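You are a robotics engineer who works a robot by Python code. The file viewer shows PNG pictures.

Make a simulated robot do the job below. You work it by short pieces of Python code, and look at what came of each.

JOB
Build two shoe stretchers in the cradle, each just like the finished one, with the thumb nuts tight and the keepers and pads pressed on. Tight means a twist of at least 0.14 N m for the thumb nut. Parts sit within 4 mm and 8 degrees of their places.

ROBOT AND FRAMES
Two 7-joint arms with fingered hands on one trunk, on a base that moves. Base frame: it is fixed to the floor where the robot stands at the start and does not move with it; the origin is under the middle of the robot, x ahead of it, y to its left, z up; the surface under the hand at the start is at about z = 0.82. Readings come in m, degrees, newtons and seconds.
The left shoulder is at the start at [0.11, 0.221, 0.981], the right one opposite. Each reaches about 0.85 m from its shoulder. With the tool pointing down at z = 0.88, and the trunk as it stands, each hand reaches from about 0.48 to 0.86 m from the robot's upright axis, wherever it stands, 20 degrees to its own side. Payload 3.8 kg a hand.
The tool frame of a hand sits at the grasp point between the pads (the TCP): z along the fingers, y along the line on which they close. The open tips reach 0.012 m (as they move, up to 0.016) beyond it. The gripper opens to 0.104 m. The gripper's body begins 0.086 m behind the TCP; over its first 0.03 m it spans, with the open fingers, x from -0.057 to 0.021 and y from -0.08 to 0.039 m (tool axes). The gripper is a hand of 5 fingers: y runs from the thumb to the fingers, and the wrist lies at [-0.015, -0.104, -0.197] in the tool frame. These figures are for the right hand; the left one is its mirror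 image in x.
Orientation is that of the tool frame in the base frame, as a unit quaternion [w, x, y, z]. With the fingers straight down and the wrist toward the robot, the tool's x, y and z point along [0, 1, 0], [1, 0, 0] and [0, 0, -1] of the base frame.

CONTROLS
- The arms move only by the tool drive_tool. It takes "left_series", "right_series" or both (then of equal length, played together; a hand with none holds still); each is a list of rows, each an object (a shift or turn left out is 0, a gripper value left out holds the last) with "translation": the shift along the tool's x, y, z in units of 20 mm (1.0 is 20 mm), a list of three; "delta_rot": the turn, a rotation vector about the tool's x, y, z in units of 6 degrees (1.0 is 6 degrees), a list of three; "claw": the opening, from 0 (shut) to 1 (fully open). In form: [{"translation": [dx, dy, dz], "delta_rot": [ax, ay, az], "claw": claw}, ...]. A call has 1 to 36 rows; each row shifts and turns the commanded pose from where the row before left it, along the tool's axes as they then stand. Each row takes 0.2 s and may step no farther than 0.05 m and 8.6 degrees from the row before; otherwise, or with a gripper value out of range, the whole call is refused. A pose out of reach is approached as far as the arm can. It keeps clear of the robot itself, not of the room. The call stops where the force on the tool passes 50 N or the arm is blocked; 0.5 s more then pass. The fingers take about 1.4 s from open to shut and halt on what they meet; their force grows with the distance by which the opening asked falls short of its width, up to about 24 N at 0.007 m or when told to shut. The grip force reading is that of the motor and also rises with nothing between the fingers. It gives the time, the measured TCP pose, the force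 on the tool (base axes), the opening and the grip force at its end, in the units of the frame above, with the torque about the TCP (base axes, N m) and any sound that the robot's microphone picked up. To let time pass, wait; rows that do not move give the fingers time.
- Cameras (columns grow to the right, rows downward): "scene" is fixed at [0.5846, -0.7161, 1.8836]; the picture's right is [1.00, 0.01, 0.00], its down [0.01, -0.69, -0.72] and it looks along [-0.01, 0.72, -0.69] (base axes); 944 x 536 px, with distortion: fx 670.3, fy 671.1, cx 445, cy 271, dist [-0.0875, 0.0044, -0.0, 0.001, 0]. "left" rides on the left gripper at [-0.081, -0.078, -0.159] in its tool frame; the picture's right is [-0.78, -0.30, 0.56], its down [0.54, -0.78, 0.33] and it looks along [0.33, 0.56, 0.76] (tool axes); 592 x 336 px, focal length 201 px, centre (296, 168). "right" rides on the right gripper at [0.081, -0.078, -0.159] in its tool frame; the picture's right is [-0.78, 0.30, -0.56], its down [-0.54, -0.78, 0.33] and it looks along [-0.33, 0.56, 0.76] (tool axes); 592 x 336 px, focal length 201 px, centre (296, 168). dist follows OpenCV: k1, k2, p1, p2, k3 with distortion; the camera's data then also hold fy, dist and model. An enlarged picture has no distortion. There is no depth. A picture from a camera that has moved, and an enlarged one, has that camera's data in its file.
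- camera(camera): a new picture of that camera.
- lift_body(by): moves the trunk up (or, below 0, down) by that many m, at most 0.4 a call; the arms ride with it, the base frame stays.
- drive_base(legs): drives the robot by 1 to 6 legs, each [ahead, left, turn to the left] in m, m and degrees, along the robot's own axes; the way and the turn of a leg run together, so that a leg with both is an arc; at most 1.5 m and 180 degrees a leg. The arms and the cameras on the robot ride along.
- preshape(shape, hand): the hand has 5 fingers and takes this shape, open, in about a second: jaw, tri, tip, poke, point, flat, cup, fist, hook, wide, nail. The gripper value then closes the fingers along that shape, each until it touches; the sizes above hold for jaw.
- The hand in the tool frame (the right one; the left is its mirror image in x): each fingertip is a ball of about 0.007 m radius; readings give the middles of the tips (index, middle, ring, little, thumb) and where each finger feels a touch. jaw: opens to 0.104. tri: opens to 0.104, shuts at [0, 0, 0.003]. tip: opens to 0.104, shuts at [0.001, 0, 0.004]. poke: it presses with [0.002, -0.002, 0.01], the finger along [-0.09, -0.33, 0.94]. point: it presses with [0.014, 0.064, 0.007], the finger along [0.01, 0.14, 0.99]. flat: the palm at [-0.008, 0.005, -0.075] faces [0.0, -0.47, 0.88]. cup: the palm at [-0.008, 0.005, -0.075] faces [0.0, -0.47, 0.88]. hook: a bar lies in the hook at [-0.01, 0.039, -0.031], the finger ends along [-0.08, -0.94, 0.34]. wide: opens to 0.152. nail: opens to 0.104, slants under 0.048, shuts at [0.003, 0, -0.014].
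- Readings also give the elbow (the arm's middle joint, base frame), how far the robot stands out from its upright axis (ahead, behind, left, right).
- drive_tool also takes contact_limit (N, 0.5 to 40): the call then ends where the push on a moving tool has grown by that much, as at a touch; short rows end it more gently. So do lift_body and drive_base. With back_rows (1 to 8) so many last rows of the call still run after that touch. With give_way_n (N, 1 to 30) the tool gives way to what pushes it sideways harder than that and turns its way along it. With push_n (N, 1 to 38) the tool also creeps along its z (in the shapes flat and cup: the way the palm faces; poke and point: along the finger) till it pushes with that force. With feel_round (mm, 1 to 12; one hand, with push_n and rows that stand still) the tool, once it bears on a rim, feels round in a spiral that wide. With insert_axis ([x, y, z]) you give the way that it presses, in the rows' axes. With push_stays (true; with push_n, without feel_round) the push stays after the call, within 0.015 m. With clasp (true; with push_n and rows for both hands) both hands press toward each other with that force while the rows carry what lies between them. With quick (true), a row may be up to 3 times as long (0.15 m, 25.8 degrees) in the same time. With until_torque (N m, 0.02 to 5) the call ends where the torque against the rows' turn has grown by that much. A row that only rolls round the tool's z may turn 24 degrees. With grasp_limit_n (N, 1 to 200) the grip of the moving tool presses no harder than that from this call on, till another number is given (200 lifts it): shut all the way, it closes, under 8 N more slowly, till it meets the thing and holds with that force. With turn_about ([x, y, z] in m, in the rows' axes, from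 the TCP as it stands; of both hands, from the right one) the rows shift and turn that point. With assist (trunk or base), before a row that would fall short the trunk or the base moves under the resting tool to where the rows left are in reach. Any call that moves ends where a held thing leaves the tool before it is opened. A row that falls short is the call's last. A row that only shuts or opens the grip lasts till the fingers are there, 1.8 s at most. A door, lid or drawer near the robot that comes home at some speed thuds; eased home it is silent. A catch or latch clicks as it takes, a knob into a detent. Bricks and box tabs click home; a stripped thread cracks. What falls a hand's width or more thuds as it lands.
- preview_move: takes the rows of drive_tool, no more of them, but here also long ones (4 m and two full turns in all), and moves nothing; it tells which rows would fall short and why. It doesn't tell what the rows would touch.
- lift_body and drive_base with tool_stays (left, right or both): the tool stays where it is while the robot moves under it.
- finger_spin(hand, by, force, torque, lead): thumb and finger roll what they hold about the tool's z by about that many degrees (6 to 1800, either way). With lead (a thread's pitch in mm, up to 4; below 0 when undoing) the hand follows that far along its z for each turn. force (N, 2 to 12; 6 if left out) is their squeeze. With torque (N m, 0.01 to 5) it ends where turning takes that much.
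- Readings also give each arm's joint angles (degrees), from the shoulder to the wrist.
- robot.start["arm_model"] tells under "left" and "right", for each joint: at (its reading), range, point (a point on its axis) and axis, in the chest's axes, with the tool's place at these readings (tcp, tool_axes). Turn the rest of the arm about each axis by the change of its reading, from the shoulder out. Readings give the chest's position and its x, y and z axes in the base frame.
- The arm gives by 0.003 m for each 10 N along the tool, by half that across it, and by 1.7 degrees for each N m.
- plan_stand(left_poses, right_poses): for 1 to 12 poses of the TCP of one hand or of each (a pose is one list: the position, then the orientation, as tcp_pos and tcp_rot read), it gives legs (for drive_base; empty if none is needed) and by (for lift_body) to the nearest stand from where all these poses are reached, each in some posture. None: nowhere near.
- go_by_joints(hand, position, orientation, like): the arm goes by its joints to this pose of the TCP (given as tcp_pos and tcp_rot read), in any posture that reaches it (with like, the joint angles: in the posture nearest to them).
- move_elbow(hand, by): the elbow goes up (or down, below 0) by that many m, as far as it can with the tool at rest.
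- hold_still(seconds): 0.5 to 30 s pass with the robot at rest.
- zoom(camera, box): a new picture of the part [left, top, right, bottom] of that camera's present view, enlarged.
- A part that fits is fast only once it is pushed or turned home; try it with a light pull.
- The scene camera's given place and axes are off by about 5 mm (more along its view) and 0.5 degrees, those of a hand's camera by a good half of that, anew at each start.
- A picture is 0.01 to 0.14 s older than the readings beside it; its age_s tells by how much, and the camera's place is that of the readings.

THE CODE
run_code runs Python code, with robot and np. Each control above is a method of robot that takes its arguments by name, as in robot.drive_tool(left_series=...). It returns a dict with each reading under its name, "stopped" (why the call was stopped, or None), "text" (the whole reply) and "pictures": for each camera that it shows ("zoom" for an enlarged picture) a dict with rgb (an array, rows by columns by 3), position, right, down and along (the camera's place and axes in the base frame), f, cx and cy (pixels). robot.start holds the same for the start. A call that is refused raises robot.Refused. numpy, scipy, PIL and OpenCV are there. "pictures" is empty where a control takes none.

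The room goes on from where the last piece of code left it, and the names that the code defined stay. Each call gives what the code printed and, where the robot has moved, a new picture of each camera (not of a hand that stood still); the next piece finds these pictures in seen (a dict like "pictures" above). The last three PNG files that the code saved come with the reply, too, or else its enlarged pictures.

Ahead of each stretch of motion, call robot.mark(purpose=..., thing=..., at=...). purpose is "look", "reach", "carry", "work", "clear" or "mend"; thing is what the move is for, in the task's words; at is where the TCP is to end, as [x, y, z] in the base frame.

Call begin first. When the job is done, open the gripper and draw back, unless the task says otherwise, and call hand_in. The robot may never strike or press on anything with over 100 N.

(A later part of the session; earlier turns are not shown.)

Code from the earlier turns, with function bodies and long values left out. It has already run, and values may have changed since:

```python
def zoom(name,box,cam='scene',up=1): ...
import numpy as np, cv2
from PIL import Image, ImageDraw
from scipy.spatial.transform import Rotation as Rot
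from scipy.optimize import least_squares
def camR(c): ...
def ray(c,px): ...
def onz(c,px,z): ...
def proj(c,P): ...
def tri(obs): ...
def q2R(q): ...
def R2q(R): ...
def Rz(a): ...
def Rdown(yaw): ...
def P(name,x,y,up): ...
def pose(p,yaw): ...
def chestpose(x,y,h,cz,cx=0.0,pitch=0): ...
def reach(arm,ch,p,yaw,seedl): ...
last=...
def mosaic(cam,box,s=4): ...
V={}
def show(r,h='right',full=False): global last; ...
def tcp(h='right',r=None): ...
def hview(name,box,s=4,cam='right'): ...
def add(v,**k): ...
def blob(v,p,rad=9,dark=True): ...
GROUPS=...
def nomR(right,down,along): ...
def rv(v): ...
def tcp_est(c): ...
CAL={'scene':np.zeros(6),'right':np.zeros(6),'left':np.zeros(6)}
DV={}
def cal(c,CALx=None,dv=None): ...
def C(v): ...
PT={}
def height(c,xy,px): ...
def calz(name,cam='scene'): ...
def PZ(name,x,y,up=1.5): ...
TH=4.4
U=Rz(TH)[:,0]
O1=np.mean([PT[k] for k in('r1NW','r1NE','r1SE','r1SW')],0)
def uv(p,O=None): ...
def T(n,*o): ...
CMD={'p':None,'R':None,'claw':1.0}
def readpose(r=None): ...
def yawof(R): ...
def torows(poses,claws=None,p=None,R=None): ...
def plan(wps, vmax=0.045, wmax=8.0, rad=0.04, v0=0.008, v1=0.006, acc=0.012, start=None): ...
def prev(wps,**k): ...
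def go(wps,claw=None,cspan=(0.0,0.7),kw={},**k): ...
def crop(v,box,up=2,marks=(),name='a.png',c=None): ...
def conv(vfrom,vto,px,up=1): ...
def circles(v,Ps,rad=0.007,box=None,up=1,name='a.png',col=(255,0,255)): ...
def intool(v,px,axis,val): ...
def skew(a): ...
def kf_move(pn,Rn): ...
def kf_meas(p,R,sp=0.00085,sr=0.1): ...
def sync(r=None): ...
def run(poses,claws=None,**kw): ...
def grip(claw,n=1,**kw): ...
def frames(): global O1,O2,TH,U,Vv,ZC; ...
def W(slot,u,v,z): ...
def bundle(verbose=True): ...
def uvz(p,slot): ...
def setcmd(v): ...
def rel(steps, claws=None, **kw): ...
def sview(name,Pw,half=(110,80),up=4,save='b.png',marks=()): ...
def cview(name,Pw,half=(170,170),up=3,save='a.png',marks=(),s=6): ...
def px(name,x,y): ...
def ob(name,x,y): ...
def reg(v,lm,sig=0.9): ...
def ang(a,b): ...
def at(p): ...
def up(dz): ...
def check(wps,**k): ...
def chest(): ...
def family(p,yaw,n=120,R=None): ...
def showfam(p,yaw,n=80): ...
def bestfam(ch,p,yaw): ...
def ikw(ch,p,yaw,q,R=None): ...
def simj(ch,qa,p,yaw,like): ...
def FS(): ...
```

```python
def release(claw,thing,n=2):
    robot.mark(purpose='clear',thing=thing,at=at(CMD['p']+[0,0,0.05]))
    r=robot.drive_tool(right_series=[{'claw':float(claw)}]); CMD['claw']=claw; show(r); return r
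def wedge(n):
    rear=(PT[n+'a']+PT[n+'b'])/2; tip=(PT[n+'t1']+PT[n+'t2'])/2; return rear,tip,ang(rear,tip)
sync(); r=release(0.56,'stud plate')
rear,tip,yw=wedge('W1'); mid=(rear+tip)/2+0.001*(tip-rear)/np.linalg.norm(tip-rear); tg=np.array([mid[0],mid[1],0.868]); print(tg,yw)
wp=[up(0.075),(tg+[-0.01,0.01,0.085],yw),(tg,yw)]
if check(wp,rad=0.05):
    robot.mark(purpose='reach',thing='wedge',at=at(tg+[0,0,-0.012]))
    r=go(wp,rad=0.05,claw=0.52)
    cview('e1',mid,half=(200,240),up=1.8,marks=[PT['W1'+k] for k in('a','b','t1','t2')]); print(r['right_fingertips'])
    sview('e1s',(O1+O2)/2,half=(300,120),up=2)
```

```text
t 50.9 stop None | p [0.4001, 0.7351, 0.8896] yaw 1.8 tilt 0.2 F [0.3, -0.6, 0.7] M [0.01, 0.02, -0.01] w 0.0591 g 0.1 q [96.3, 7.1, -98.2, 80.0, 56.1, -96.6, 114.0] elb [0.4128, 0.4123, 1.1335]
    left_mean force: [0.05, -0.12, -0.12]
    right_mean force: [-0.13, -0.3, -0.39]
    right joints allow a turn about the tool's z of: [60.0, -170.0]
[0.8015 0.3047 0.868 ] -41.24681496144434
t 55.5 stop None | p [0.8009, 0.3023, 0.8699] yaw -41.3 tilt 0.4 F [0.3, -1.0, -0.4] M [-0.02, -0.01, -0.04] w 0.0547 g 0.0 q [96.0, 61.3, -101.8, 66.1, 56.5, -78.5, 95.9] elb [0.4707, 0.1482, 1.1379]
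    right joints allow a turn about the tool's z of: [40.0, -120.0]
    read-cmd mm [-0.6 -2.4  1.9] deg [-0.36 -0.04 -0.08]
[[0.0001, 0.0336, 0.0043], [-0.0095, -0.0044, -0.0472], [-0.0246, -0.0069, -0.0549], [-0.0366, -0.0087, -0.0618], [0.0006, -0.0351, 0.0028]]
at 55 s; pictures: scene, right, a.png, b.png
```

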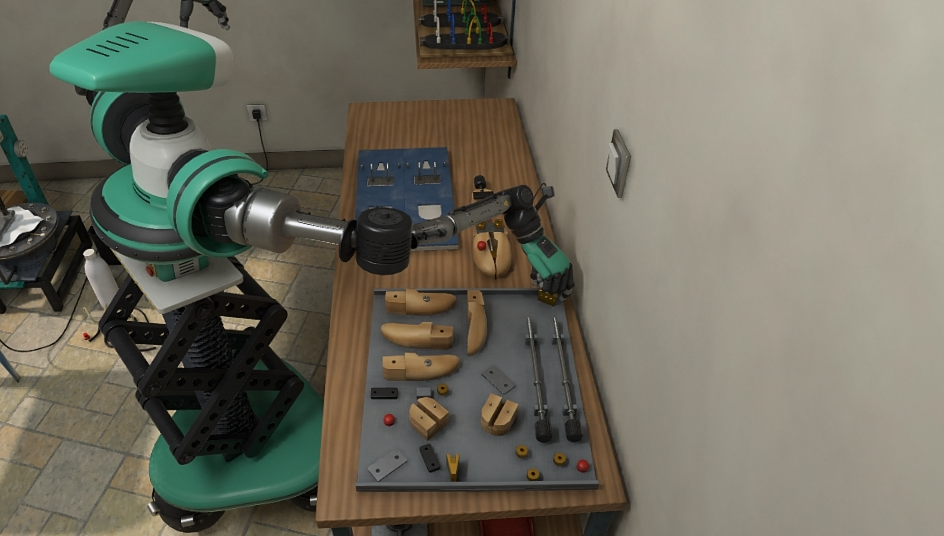

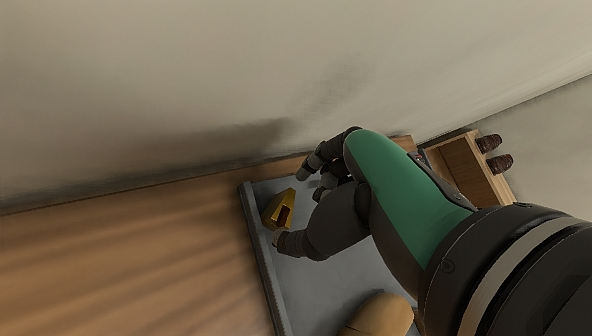

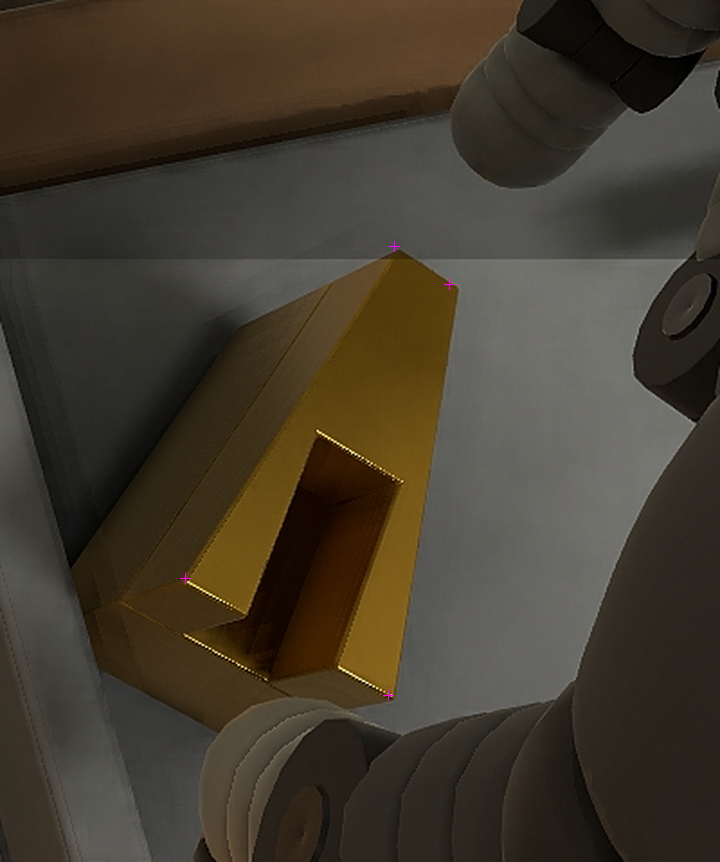

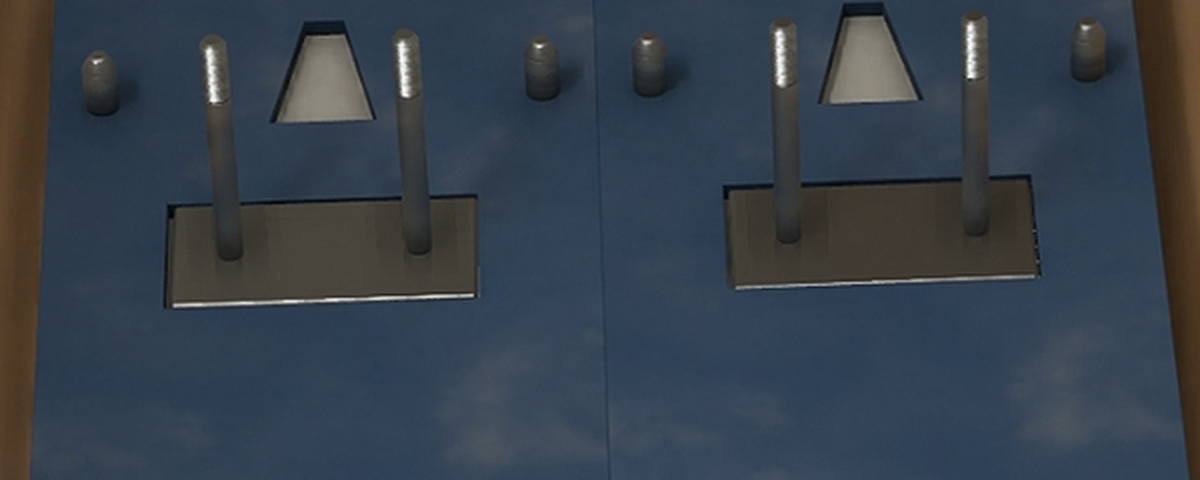

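```python
def goto(p,yaw,n=3,claw=None,**kw):
    p0,y0=CMD['p'].copy(),CMD['yaw']; t0=Rot.from_matrix(CMD['R']@Rdown(y0).T).as_rotvec(); ps=[]
    for i in range(1,n+1):
        a=min(1,i/max(1,n-1)); b=i/n; q=p0+(np.array(p)-p0)*np.array([a,a,b]); ps.append((q,rv(t0*(1-a))@Rdown(y0+(yaw-y0)*a)))
    r=run(ps,None if claw is None else [None]*(n-1)+[claw],**kw); CMD['yaw']=yaw; return r
reg('e1',[('W1a',px('e1',185,580)),('W1b',px('e1',394,698)),('W1t1',px('e1',398,250)),('W1t2',px('e1',458,289))]); setcmd('e1')
r=goto([mid[0],mid[1],0.8555],yw,n=4)
r=grip(0.2,n=2,grasp_limit_n=12)
cview('e2',mid,half=(200,240),up=1.8,marks=[PT['W1'+k] for k in('a','b','t1','t2')])
```

```text
reg e1 [ 0.4  0.2 -0.3] [ 0.04 -0.    0.08] res [ 2.4  0.7 -1.   0.6  0.5 -0.6 -2.2 -1. ]
t 57.0 stop None | p [0.8006, 0.3048, 0.8544] yaw -41.2 tilt 0.3 F [1.2, -0.1, -0.1] M [-0.01, -0.03, 0.0] w 0.0547 g 0.1 q [94.3, 60.7, -101.6, 65.4, 56.5, -76.9, 96.9] elb [0.4712, 0.1527, 1.1297]
    right joints allow a turn about the tool's z of: [40.0, -120.0]
    read-cmd mm [-0.9  0.1 -1.1] deg [ 0.2  -0.16  0.02]
t 58.5 stop None | p [0.7994, 0.3031, 0.8564] yaw -41.3 tilt 0.4 F [1.2, -3.2, 5.2] M [0.08, 0.09, -0.03] w 0.0308 g 12.1 q [94.4, 60.9, -101.5, 65.5, 56.6, -77.1, 96.8] elb [0.4684, 0.1506, 1.1303]
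    left_mean force: [0.25, -0.18, -0.15]
    right_mean force: [0.59, -0.68, 1.67]
    right_touch: [[-0.0002, 0.0153, 0.0039], -, -, -, [-0.0021, -0.0208, 0.0071]]
    right joints allow a turn about the tool's z of: [40.0, -120.0]
    tips [0.0, 0.0203, 0.0045] [-0.0003, -0.0202, 0.0017]
at 59 s; pictures: scene, right, a.png
```

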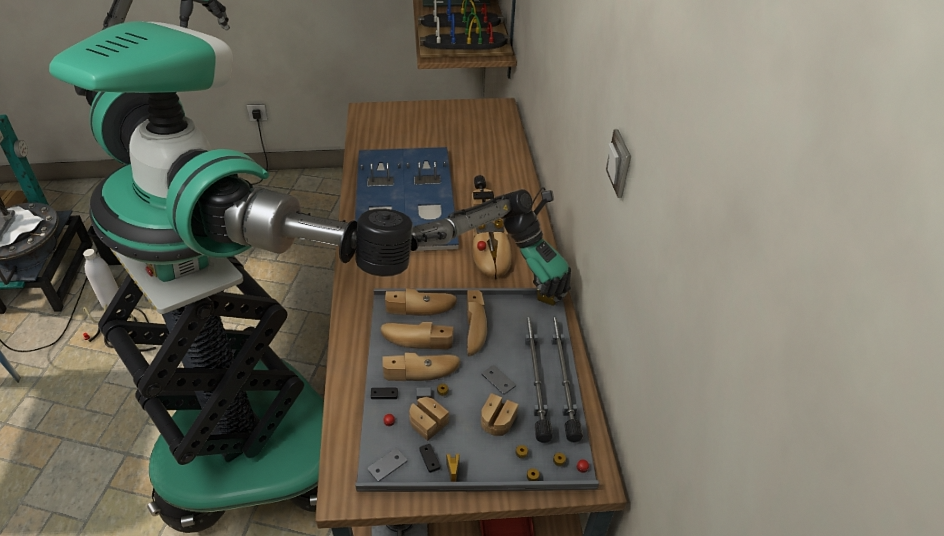

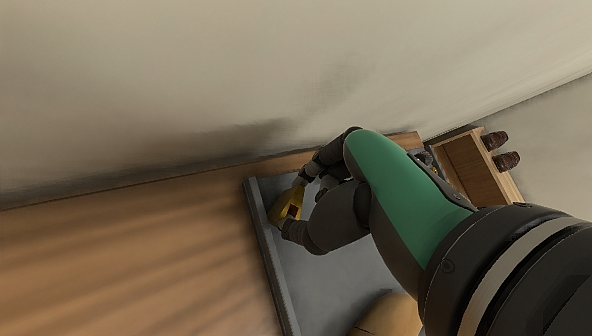

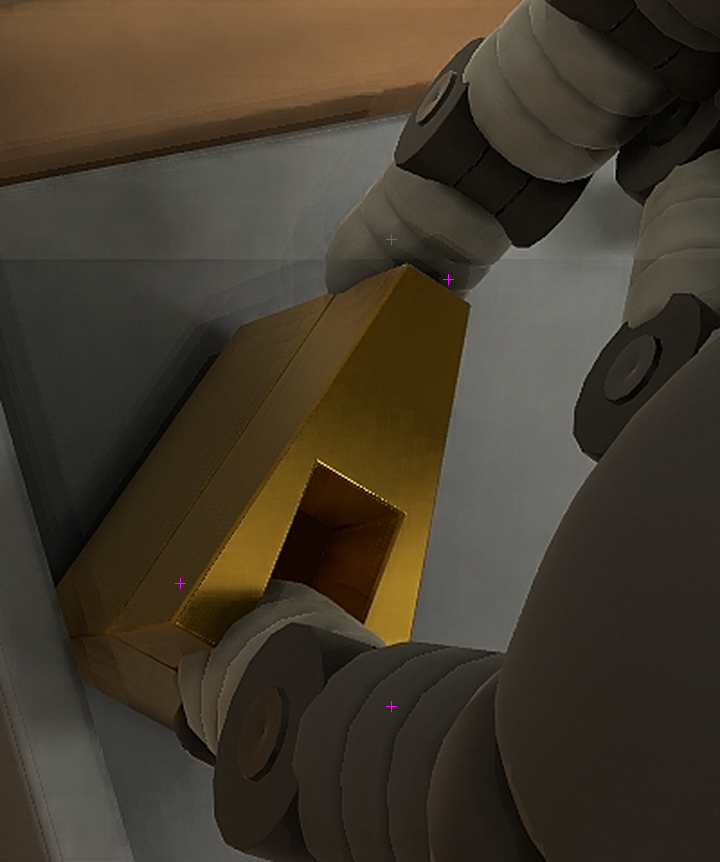

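```python
tg=W(2,0,72.5,0.875)
wp=[up(0.07),([0.66,0.58,0.955],25),(tg+[0,0,0.075],TH+90),(tg,TH+90)]
if check(wp,rad=0.05):
    robot.mark(purpose='carry',thing='wedge',at=at(tg+[0,0,-0.012]))
    r=go(wp,rad=0.05)
    cview('e3',W(2,0,70,0.855),half=(200,240),up=2); sview('e3s',W(2,0,70,0.855),half=(110,90),up=4)
```

```text
t 64.2 stop None | p [0.5202, 0.816, 0.8752] yaw 94.0 tilt 0.0 F [0.5, -0.1, -0.6] M [0.02, 0.02, -0.01] w 0.0297 g 11.6 q [88.0, 3.9, -79.4, 30.7, 95.4, -53.7, -32.5] elb [0.3943, 0.4208, 1.1013]
    right_touch: [[0.0002, 0.0143, 0.0037], -, -, -, [-0.0026, -0.0246, 0.0074]]
    right joints allow a turn about the tool's z of: [80.0, 0.0]
    read-cmd mm [2.8 0.8 0.2] deg [ 0.    0.   -0.25]
at 64 s; pictures: scene, right, a.png, b.png
```

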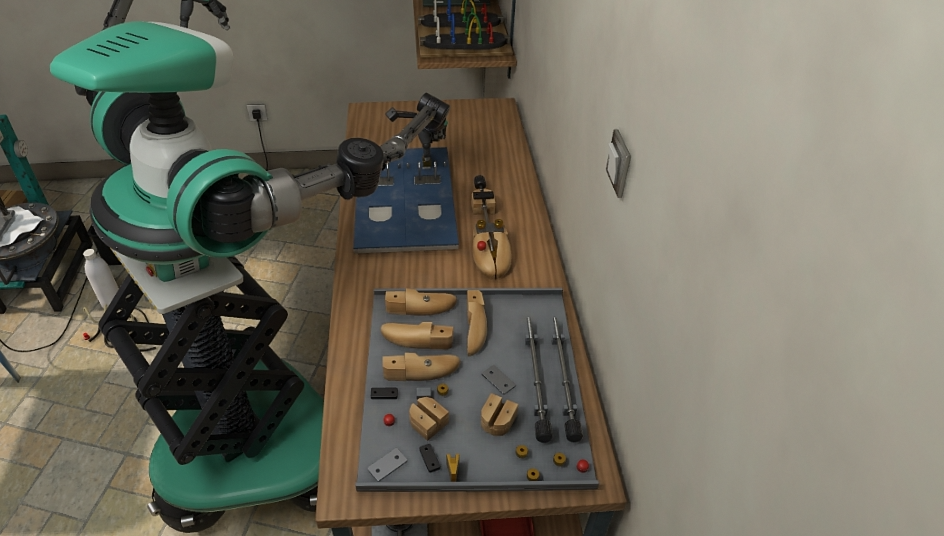

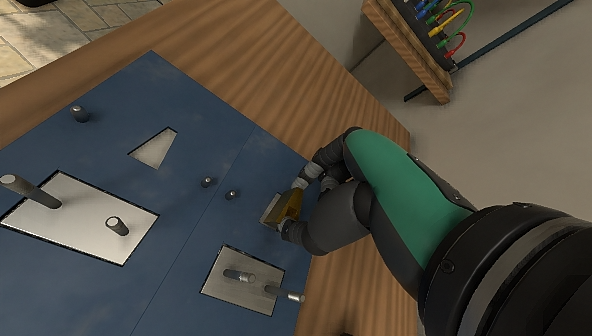

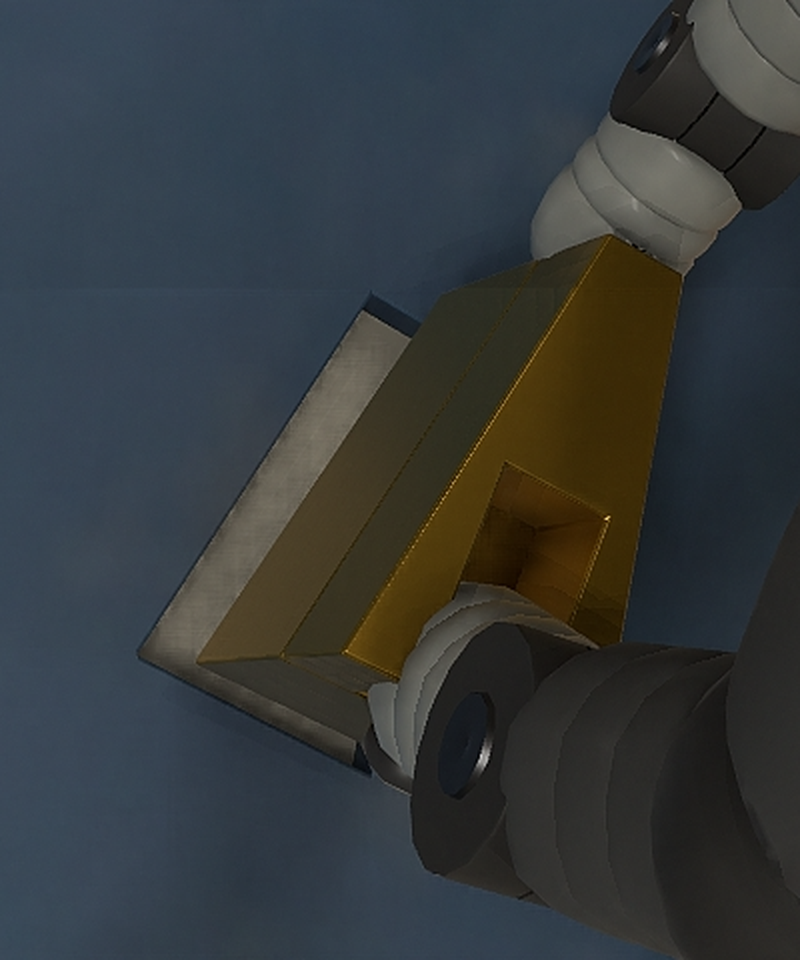

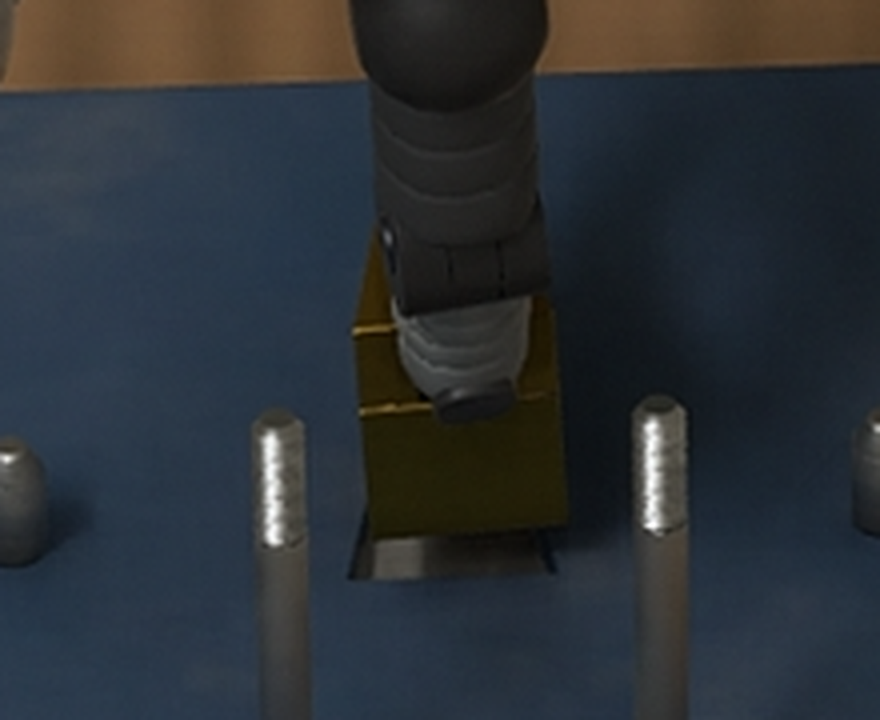

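```python
c=C('e1'); print('mid',height(c,PT['W1a'],px('e1',121,602)),height(c,PT['W1t1'],px('e1',331,283)),'bottom',height(c,PT['W1t1'],px('e1',240,327)))
for q in[(317,431),(403,482),(246,616),(338,666)]: p=onz(c,px('e1',*q),0.8596)-(rear+tip)/2; print((Rz(yw-90).T@p*1000).round(1),end=' ')
print(np.linalg.norm(rear-tip),np.linalg.norm(PT['W1a']-PT['W1b']),np.linalg.norm(PT['W1t1']-PT['W1t2']))
def fitpose(obs,p0,yaw0,sig=1.0,tilt_sd=10):
    # obs: (model point in mm, (camera, pixel)); the part's frame: x across, y along, z up
    def un(x): return p0+x[:3],rv(x[3:])@Rz(yaw0)
    def f(x):
        p,R=un(x); return np.r_[np.concatenate([(proj(c,p+R@(np.array(m)/1000))[0]-q)/sig for m,(c,q) in obs]),x[3:5]/np.radians(tilt_sd),x[:3]/0.02]
    s=least_squares(f,np.zeros(6),x_scale=1e-3); p,R=un(s.x); sd=np.sqrt(np.diag(np.linalg.inv(s.jac.T@s.jac)))
    print('fit res',np.linalg.norm(s.fun[:-5].reshape(-1,2),axis=1).round(1),'sd mm',(sd[:3]*1000).round(2),'deg',np.degrees(sd[3:]).round(1),'| rot in cradle axes',Rot.from_matrix(Rz(TH).T@R).as_rotvec(degrees=True).round(1)); return p,R
reg('e3',[('w2SW',px('e3',136,654)),('w2NW',px('e3',371,290)),('w2SE',px('e3',369,777))])
H=31.6;Hm=19.6
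o=lambda *a:ob('e3',*a); s=lambda *a:ob('e3s',*a)
pw,Rw=fitpose([((-3.4,19.2,H),o(609,234)),((3.4,19.2,H),o(683,274)),((-11,-19.2,H),o(344,652)),((-11,-19.2,Hm),o(281,657)),((-11,-19.2,0),o(196,663)),((-3.4,19.2,0),o(441,296)),((-11,-19.2,H),s(352,328)),((-11,-19.2,Hm),s(360,409)),((-11,-19.2,0),s(370,538)),((11,-19.2,0),s(568,525)),((11,-19.2,Hm),s(559,393))],W(2,0,70,0.847),TH)
print(uvz(pw,2),uvz(C('e3')['T'][0],2))
hview('e3c',[0,100,320,336],4); Image.fromarray(V['e3c']['rgb']).save('a.png')
```

```text
mid 0.8464725771088771 0.8469644742869902 bottom 0.8280922572696361
[-4.8 -1.2 -0. ] [ 5.1 -1.2 -0. ] [ -5.  -19.3  -0. ] [  4.9 -19.3  -0. ] 0.03852428333353216 0.022072600284481398 0.006922222461303015
reg e3 [-0.9 -0.3 -1.8] [-0.03  0.01  0.  ] res [ 0.5 -0.3 -0.8  1.6 -0.3 -1.1]
fit res [1.  2.2 0.2 0.5 0.8 0.6 1.4 1.1 1.1 1.3 0.8] sd mm [0.15 0.16 0.26] deg [0.3 0.3 0.2] | rot in cradle axes [ 7.3 -2.7  1. ]
[ 1.5 69.5  8.9] [ 1.5 72.4 35.2]
at 64 s; pictures: a.png
```

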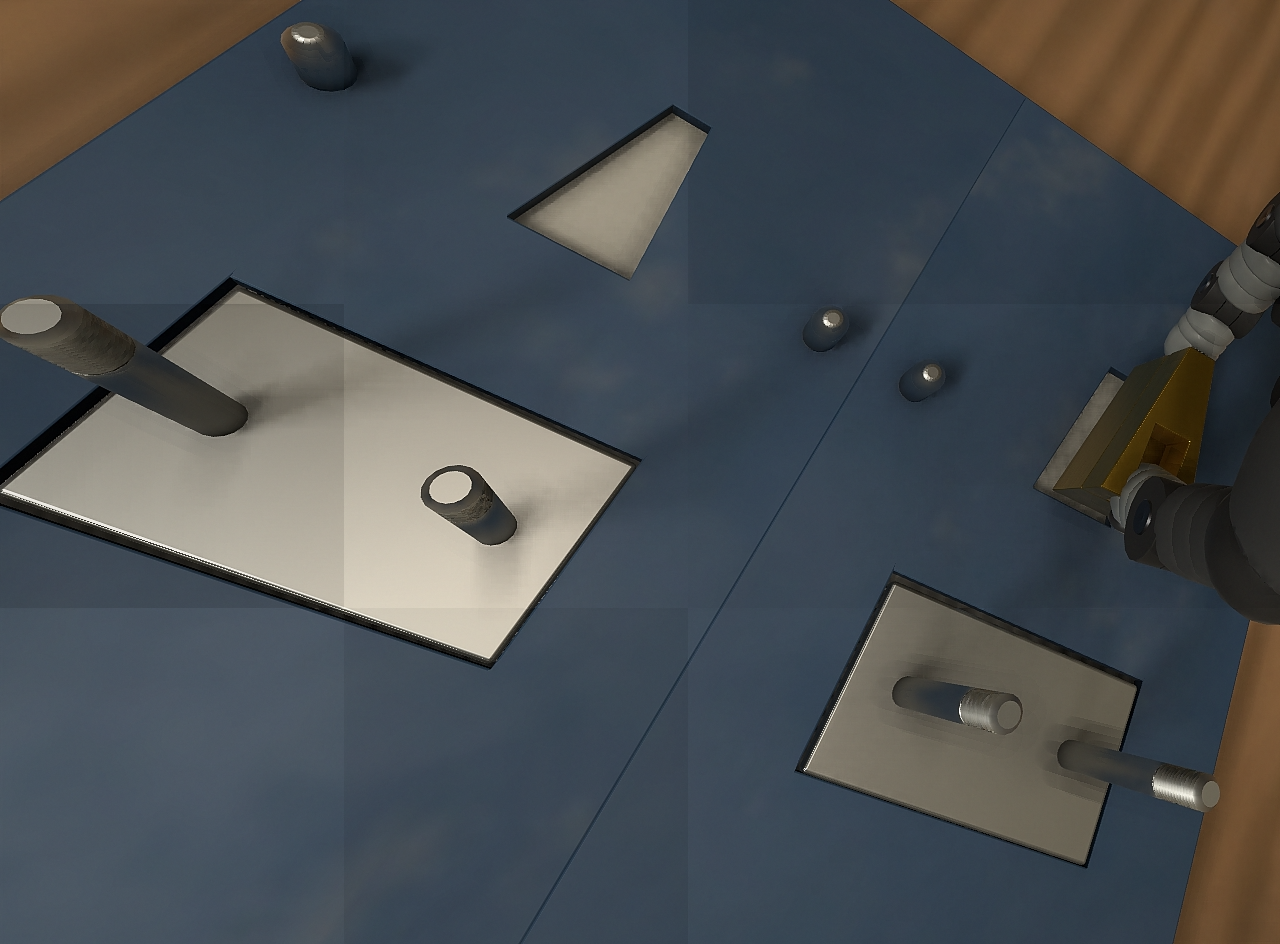

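```python
add('e3c',w1SW=(506,217),w1NW=(673,105),w1NE=(712,128),w1SE=(630,280),r1NW=(230,277),r1NE=(642,460),r1SE=(492,669),r2NW=(893,572),r2NE=(1142,682),r2SW=(794,771),r2SE=(1087,868),w2SW=conv('e3','e3c',px('e3',136,654)),w2NW=conv('e3','e3c',px('e3',371,290)),t1W=(31,316),t1E=(451,487),t2W=(1009,715),t2E=(1211,794),pn1=(307,33),pn2=(833,318),pn3=(932,373))
add('s2',r2SE=(577,292),**{k:conv('e1s','s2',px('e1s',*q)) for k,q in dict(t1W=(213,40),t1E=(405,34),t2W=(783,23),t2E=(974,16),pn1=(99,54),pn2=(540,39),pn3=(648,36),pn4=(1087,21)).items()})
add('b1c',pn4=(741,242),pn3=(550,573),pn2=(483,689))
GROUPS[11].append('r2SE'); GROUPS+= [['t1W','t1E','t2W','t2E'],['pn1','pn2','pn3','pn4']]
bundle(False); frames(); print(CAL['right'][:3]*1000,np.degrees(CAL['right'][3:]),DV['e3c'][:3]*1000)
for k in('t1W','t1E','w1SW','w1SE','w1NW','w1NE','pn1','pn2'): print(k,uvz(PT[k],1),end=' ')
for k in('t2W','t2E','w2SW','w2SE','w2NW','w2NE','pn3','pn4'): print(k,uvz(PT[k],2),end=' ')
DV['e3']=DV['e3c'].copy(); H=31.5;Hm=18.8; print()
pw,Rw=fitpose([((-3.45,19.25,H),o(609,234)),((3.45,19.25,H),o(683,274)),((-11,-19.25,H),o(344,652)),((-11,-19.25,Hm),o(281,657)),((-11,-19.25,0),o(196,663)),((-3.45,19.25,0),o(441,296)),((-11,-19.25,H),s(352,328)),((-11,-19.25,Hm),s(360,409)),((-11,-19.25,0),s(370,538)),((11,-19.25,0),s(568,525)),((11,-19.25,Hm),s(559,393))],W(2,0,70,0.847),TH)
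print(uvz(pw,2)); setcmd('e3')
HELD={}
def hold(pw,Rw): HELD['t']=CMD['R'].T@(pw-CMD['p']); HELD['R']=CMD['R'].T@Rw
def handfor(pp,Rp): R=Rp@HELD['R'].T; return pp-R@HELD['t'],R
def partnow(): return CMD['p']+CMD['R']@HELD['t'],CMD['R']@HELD['R']
def partpath(pp,Rp,n):
    p0,R0_=partnow(); w=cv2.Rodrigues(Rp@R0_.T)[0].ravel(); out=[]
    for i in range(1,n+1):
        a=0.5-0.5*np.cos(np.pi*min(1,i/(n-1))) if n>1 else 1; b=i/n; out.append(handfor(p0+(pp-p0)*np.array([a,a,b]),rv(w*a)@R0_))
    return out
def runp(ps,claws=None,**kw):
    y=CMD['yaw']; r=run(ps,claws,**kw); yy=yawof(CMD['R']); CMD['yaw']=yy+360*round((y-yy)/360); return r
hold(pw,Rw); ps=partpath(W(2,0,70.5,ZC+0.002),Rz(TH),5)
print(robot.preview_move(right_series=torows(ps+[handfor(W(2,0,70.5,ZC-0.004),Rz(TH))]))['text'].split('\n')[0])
```

```text
TH [4.26 4.25 4.1  4.33] [0.3983 0.7341 0.8396] [0.5232 0.7433 0.8396]
[-0.0572 -2.436   0.1918] [-0.2766  0.0288  0.2551] [-0.7979 -0.2818 -0.6196]
t1W [-20.4   0.1  57.3] t1E [21.7 -0.2 57.3] w1SW [-12.2  50.1   0.1] w1SE [12.2 50.2  0. ] w1NW [-4.7 90.6 -0. ] w1NE [ 4.6 90.7 -0. ] pn1 [-50.   58.5  14.6] pn2 [50.  58.8 14.5] t2W [-20.8  -0.8  57.3] t2E [21.3 -0.6 57.3] w2SW [-12.2  50.5  -0. ] w2SE [12.  50.4  0. ] w2NW [-4.8 90.7  0.1] w2NE [ 4.3 90.7 -0. ] pn3 [-50.5  58.8  14.5] pn4 [49.8 59.1 14.5] 
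fit res [0.8 2.3 0.6 0.6 0.2 0.6 1.5 0.8 1.2 1.8 0.7] sd mm [0.15 0.16 0.26] deg [0.3 0.3 0.2] | rot in cradle axes [ 7.3 -2.6  1. ]
[ 1.2 69.5  9.2]
every row is in reach
at 64 s; pictures: scene
```

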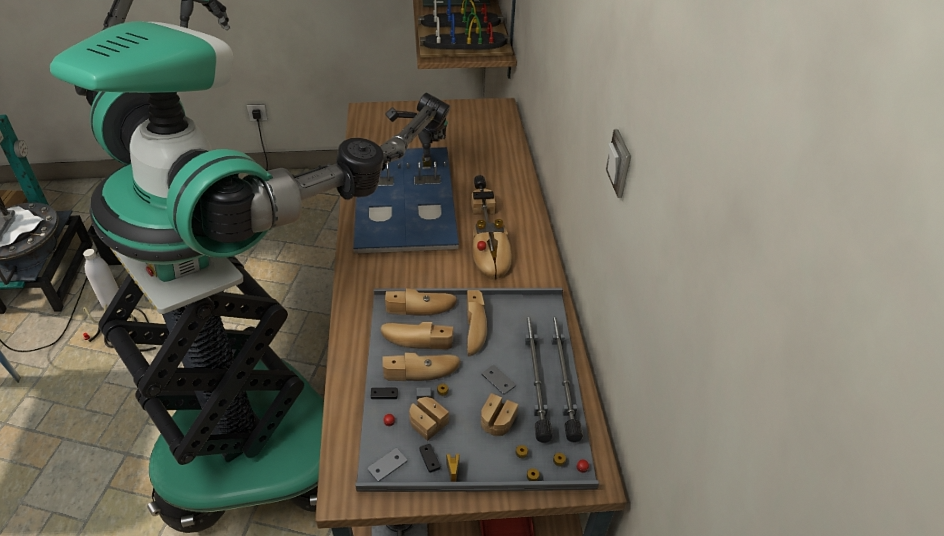

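```python
r=runp(ps)
def wire(v,segs,name,col=(255,0,255),im=None):
    c=C(v); b,u=V[v]['box'],V[v]['up']; im=im or crop(v,b,u,name=None); d=ImageDraw.Draw(im)
    for a,e in segs:
        q=(proj(c,[a,e])-b[:2]+0.5)*u-0.5; d.line(list(q.ravel()),fill=col)
    if name: im.save(name)
    return im
WEDGE=np.array([[-11,-19.25,0],[11,-19.25,0],[3.45,19.25,0],[-3.45,19.25,0]],float)
def loop(Ps): return [(Ps[i],Ps[(i+1)%len(Ps)]) for i in range(len(Ps))]
def pp(Ms,pose=None): p,R=pose or partnow(); return p+(np.array(Ms,float)/1000)@R.T
cview('e4',W(2,0,70,0.85),half=(180,200),up=2.2,marks=[PT[k] for k in('w2SW','w2NW','w2SE')]+list(pp(WEDGE))); sview('e4s',W(2,0,70,0.85),half=(90,70),up=4,marks=pp(WEDGE[:2]))
```

```text
t 65.7 stop None | p [0.5162, 0.8154, 0.8708] yaw 93.6 tilt 3.4 F [-0.2, 0.4, -1.2] M [-0.04, -0.01, 0.0] w 0.0297 g 12.0 q [89.2, -5.9, -76.4, 13.2, 95.9, -57.8, -39.6] elb [0.3552, 0.4539, 1.1106]
    right_touch: [[-0.0006, 0.0133, 0.0036], -, -, -, [-0.0024, -0.0239, 0.0072]]
    right joints allow a turn about the tool's z of: [0.0, 0.0]
    read-cmd mm [-2.6 -4.2  3. ] deg [ 4.21 -1.11  0.58]
    FELL SHORT
at 66 s; pictures: scene, right, a.png, b.png
```

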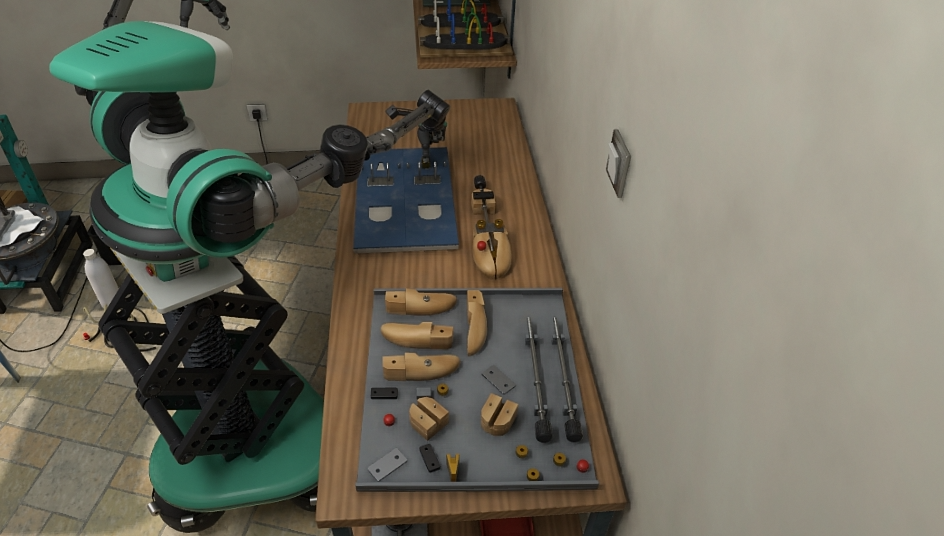

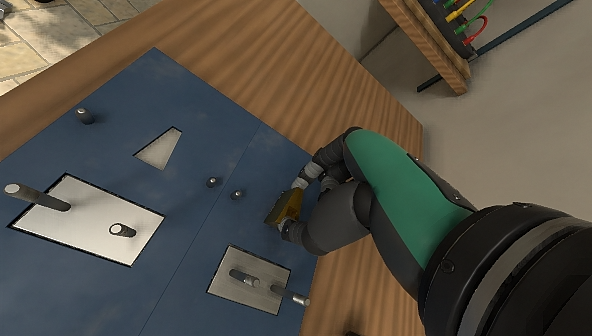

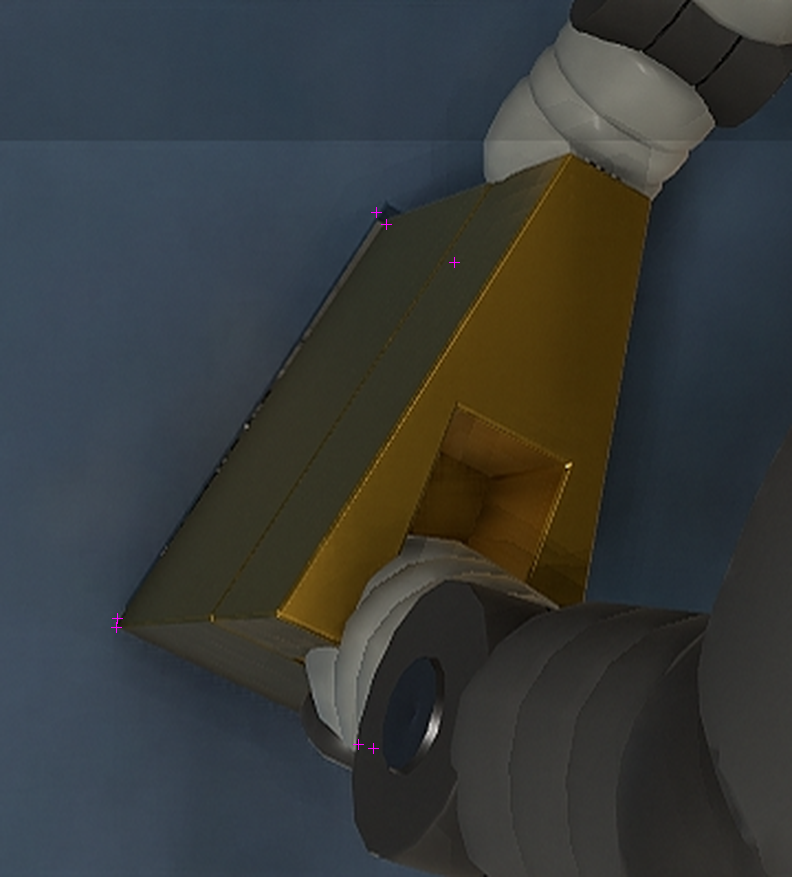

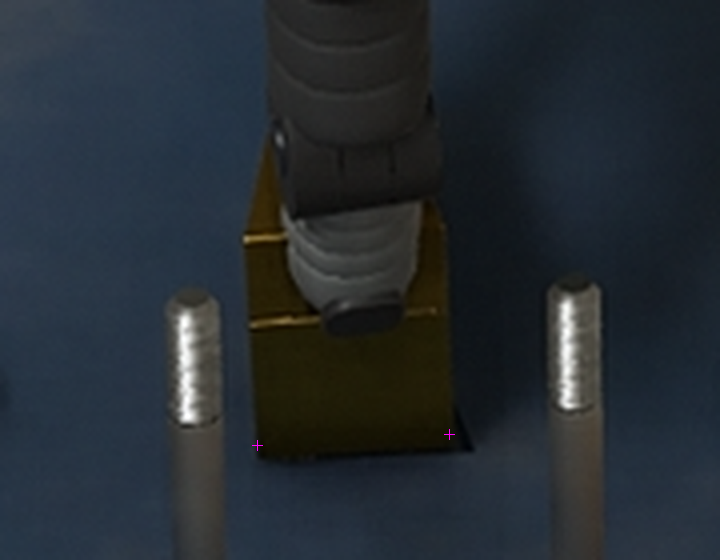

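```python
print(last['chest position'],last['trunk travel left (down, up)'],ps[-1][0],uvz(partnow()[0],2))
r=robot.lift_body(by=-0.04,tool_stays='right'); show(r); print(r['chest position'],r['chest axes'],r['trunk travel left (down, up)']); sync()
print(uvz(partnow()[0],2),Rot.from_matrix(Rz(TH).T@partnow()[1]).as_rotvec(degrees=True))
print(robot.preview_move(right_series=[{}])['text'],pp([[0,0,0]]),CMD['p']+np.array(last['right_fingertips'])@CMD['R'].T)
```

```text
[0.0064, 0.3543, 1.1526] [-0.226, 0.23] [0.5188 0.8196 0.8678] [-2.2 68.4  4.7]
t 67.2 stop None | p [0.5168, 0.8148, 0.8711] yaw 93.6 tilt 3.3 F [0.5, 0.3, -1.3] M [0.07, 0.01, -0.03] w 0.0295 g 11.8 q [95.6, 7.2, -84.0, 38.4, 96.9, -58.1, -24.2] elb [0.4154, 0.4179, 1.0824]
    right_touch: [[0.0, 0.0149, 0.0036], -, -, -, [-0.0026, -0.0234, 0.0067]]
[0.0179, 0.3653, 1.1128] [[0.7294, 0.6577, -0.1883], [-0.6697, 0.7426, -0.0001], [0.1397, 0.1262, 0.9821]] [-0.186, 0.27]
[-1.7 67.8  4.9] [ 4.2278 -1.4216  0.5729]
every row is in reach
right fingertips at the last pose, as now bent (base frame): [[0.515, 0.834, 0.866], [0.525, 0.817, 0.929], [0.542, 0.817, 0.934], [0.555, 0.817, 0.94], [0.518, 0.793, 0.868]] [[0.5165 0.8108 0.8445]] [[0.5153 0.8335 0.8666]
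 [0.5257 0.8165 0.9298]
 [0.5438 0.8158 0.9342]
 [0.5548 0.8151 0.9411]
 [0.5181 0.7931 0.8686]]
at 67 s; pictures: scene, left
```

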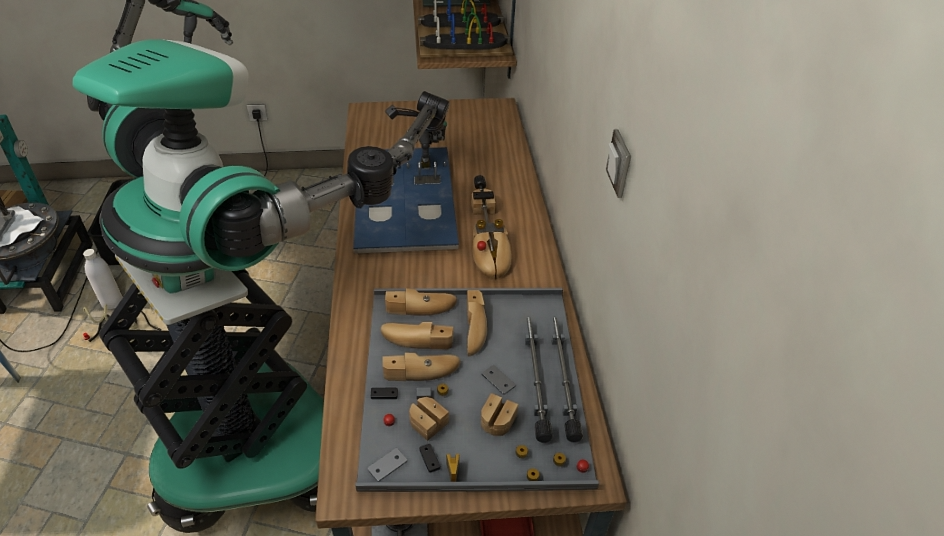

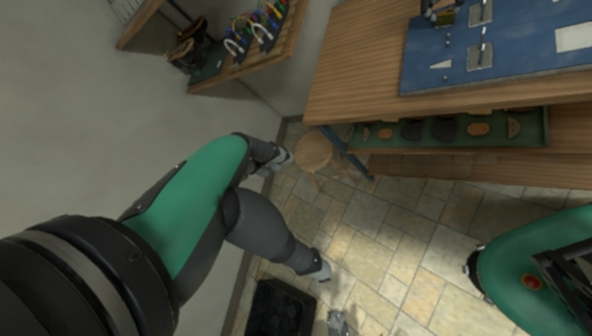

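```python
ps=partpath(W(2,0,70.5,ZC+0.002),Rz(TH),4); r=runp(ps)
cview('e4',W(2,0,70,0.85),half=(180,200),up=2.2,marks=[PT[k] for k in('w2SW','w2NW','w2SE')]+list(pp(WEDGE))); sview('e4s',W(2,0,70,0.85),half=(90,70),up=4,marks=pp(WEDGE[:2]))
```

```text
t 68.5 stop None | p [0.5176, 0.8194, 0.8658] yaw 93.1 tilt 7.8 F [0.5, 0.0, -1.2] M [0.05, -0.02, -0.02] w 0.0294 g 11.9 q [96.9, -7.9, -78.8, 11.3, 96.4, -64.8, -35.6] elb [0.3636, 0.4685, 1.0941]
    right_touch: [[-0.0001, 0.0149, 0.0046], -, -, -, [-0.0025, -0.0224, 0.0072]]
    right joints allow a turn about the tool's z of: [0.0, 0.0]
    read-cmd mm [-1.2 -0.2 -2. ] deg [-0.08 -0.22  0.03]
at 69 s; pictures: scene, right, a.png, b.png
```

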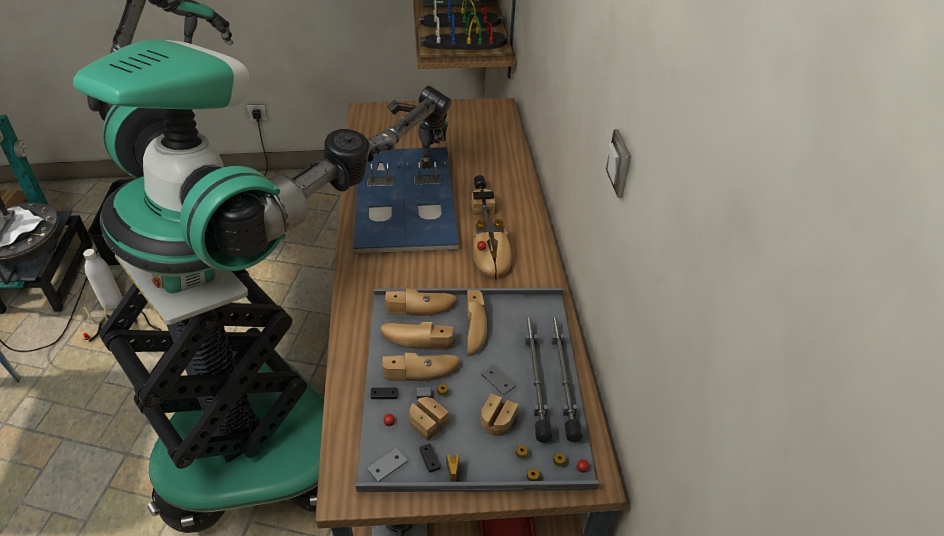

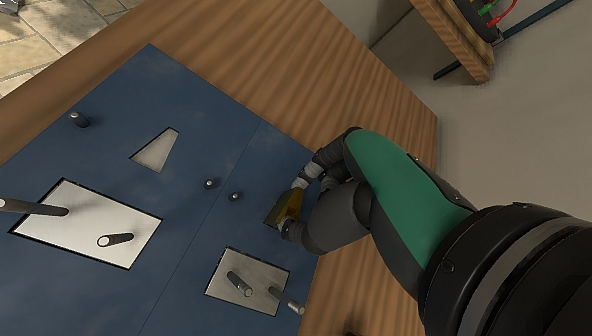

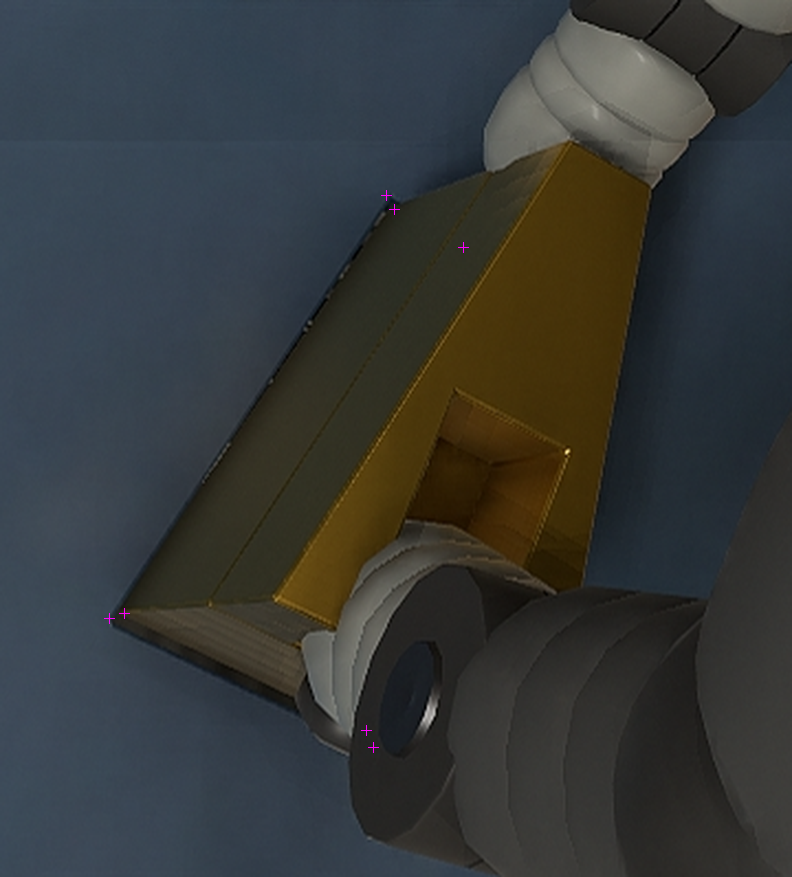

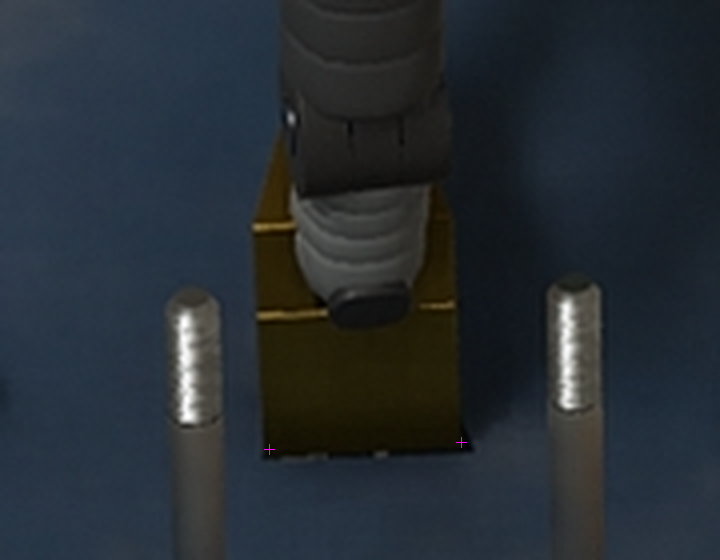

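```python
p0,Rp=partnow(); Rt=rv(np.radians(1.0)*U)@Rp
ps=[handfor(p0+U*0.0005+[0,0,-dz/1000],Rt) for dz in(0.5,1.8,3,4)]
r=runp(ps)
cview('e5',W(2,0,70,0.85),half=(180,200),up=1.5); sview('e5s',W(2,0,70,0.85),half=(90,70),up=3,marks=[W(2,11*s_,70.5-19.25,ZC-0.004+0.0315) for s_ in(-1,1)])
```

```text
t 69.7 stop None | p [0.5203, 0.8197, 0.8631] yaw 93.1 tilt 7.1 F [0.1, 0.4, -0.3] M [-0.01, 0.05, -0.04] w 0.0261 g 12.1 q [95.3, -3.7, -76.0, 19.3, 92.1, -64.1, -32.0] elb [0.3791, 0.4541, 1.0816]
    right_touch: [[0.0006, 0.014, 0.0033], -, -, -, [-0.0034, -0.0235, 0.0083]]
    right joints allow a turn about the tool's z of: [80.0, 0.0]
    read-cmd mm [1.6 0.6 0.2] deg [-0.34 -0.16 -0.  ]
at 70 s; pictures: scene, right, a.png, b.png
```

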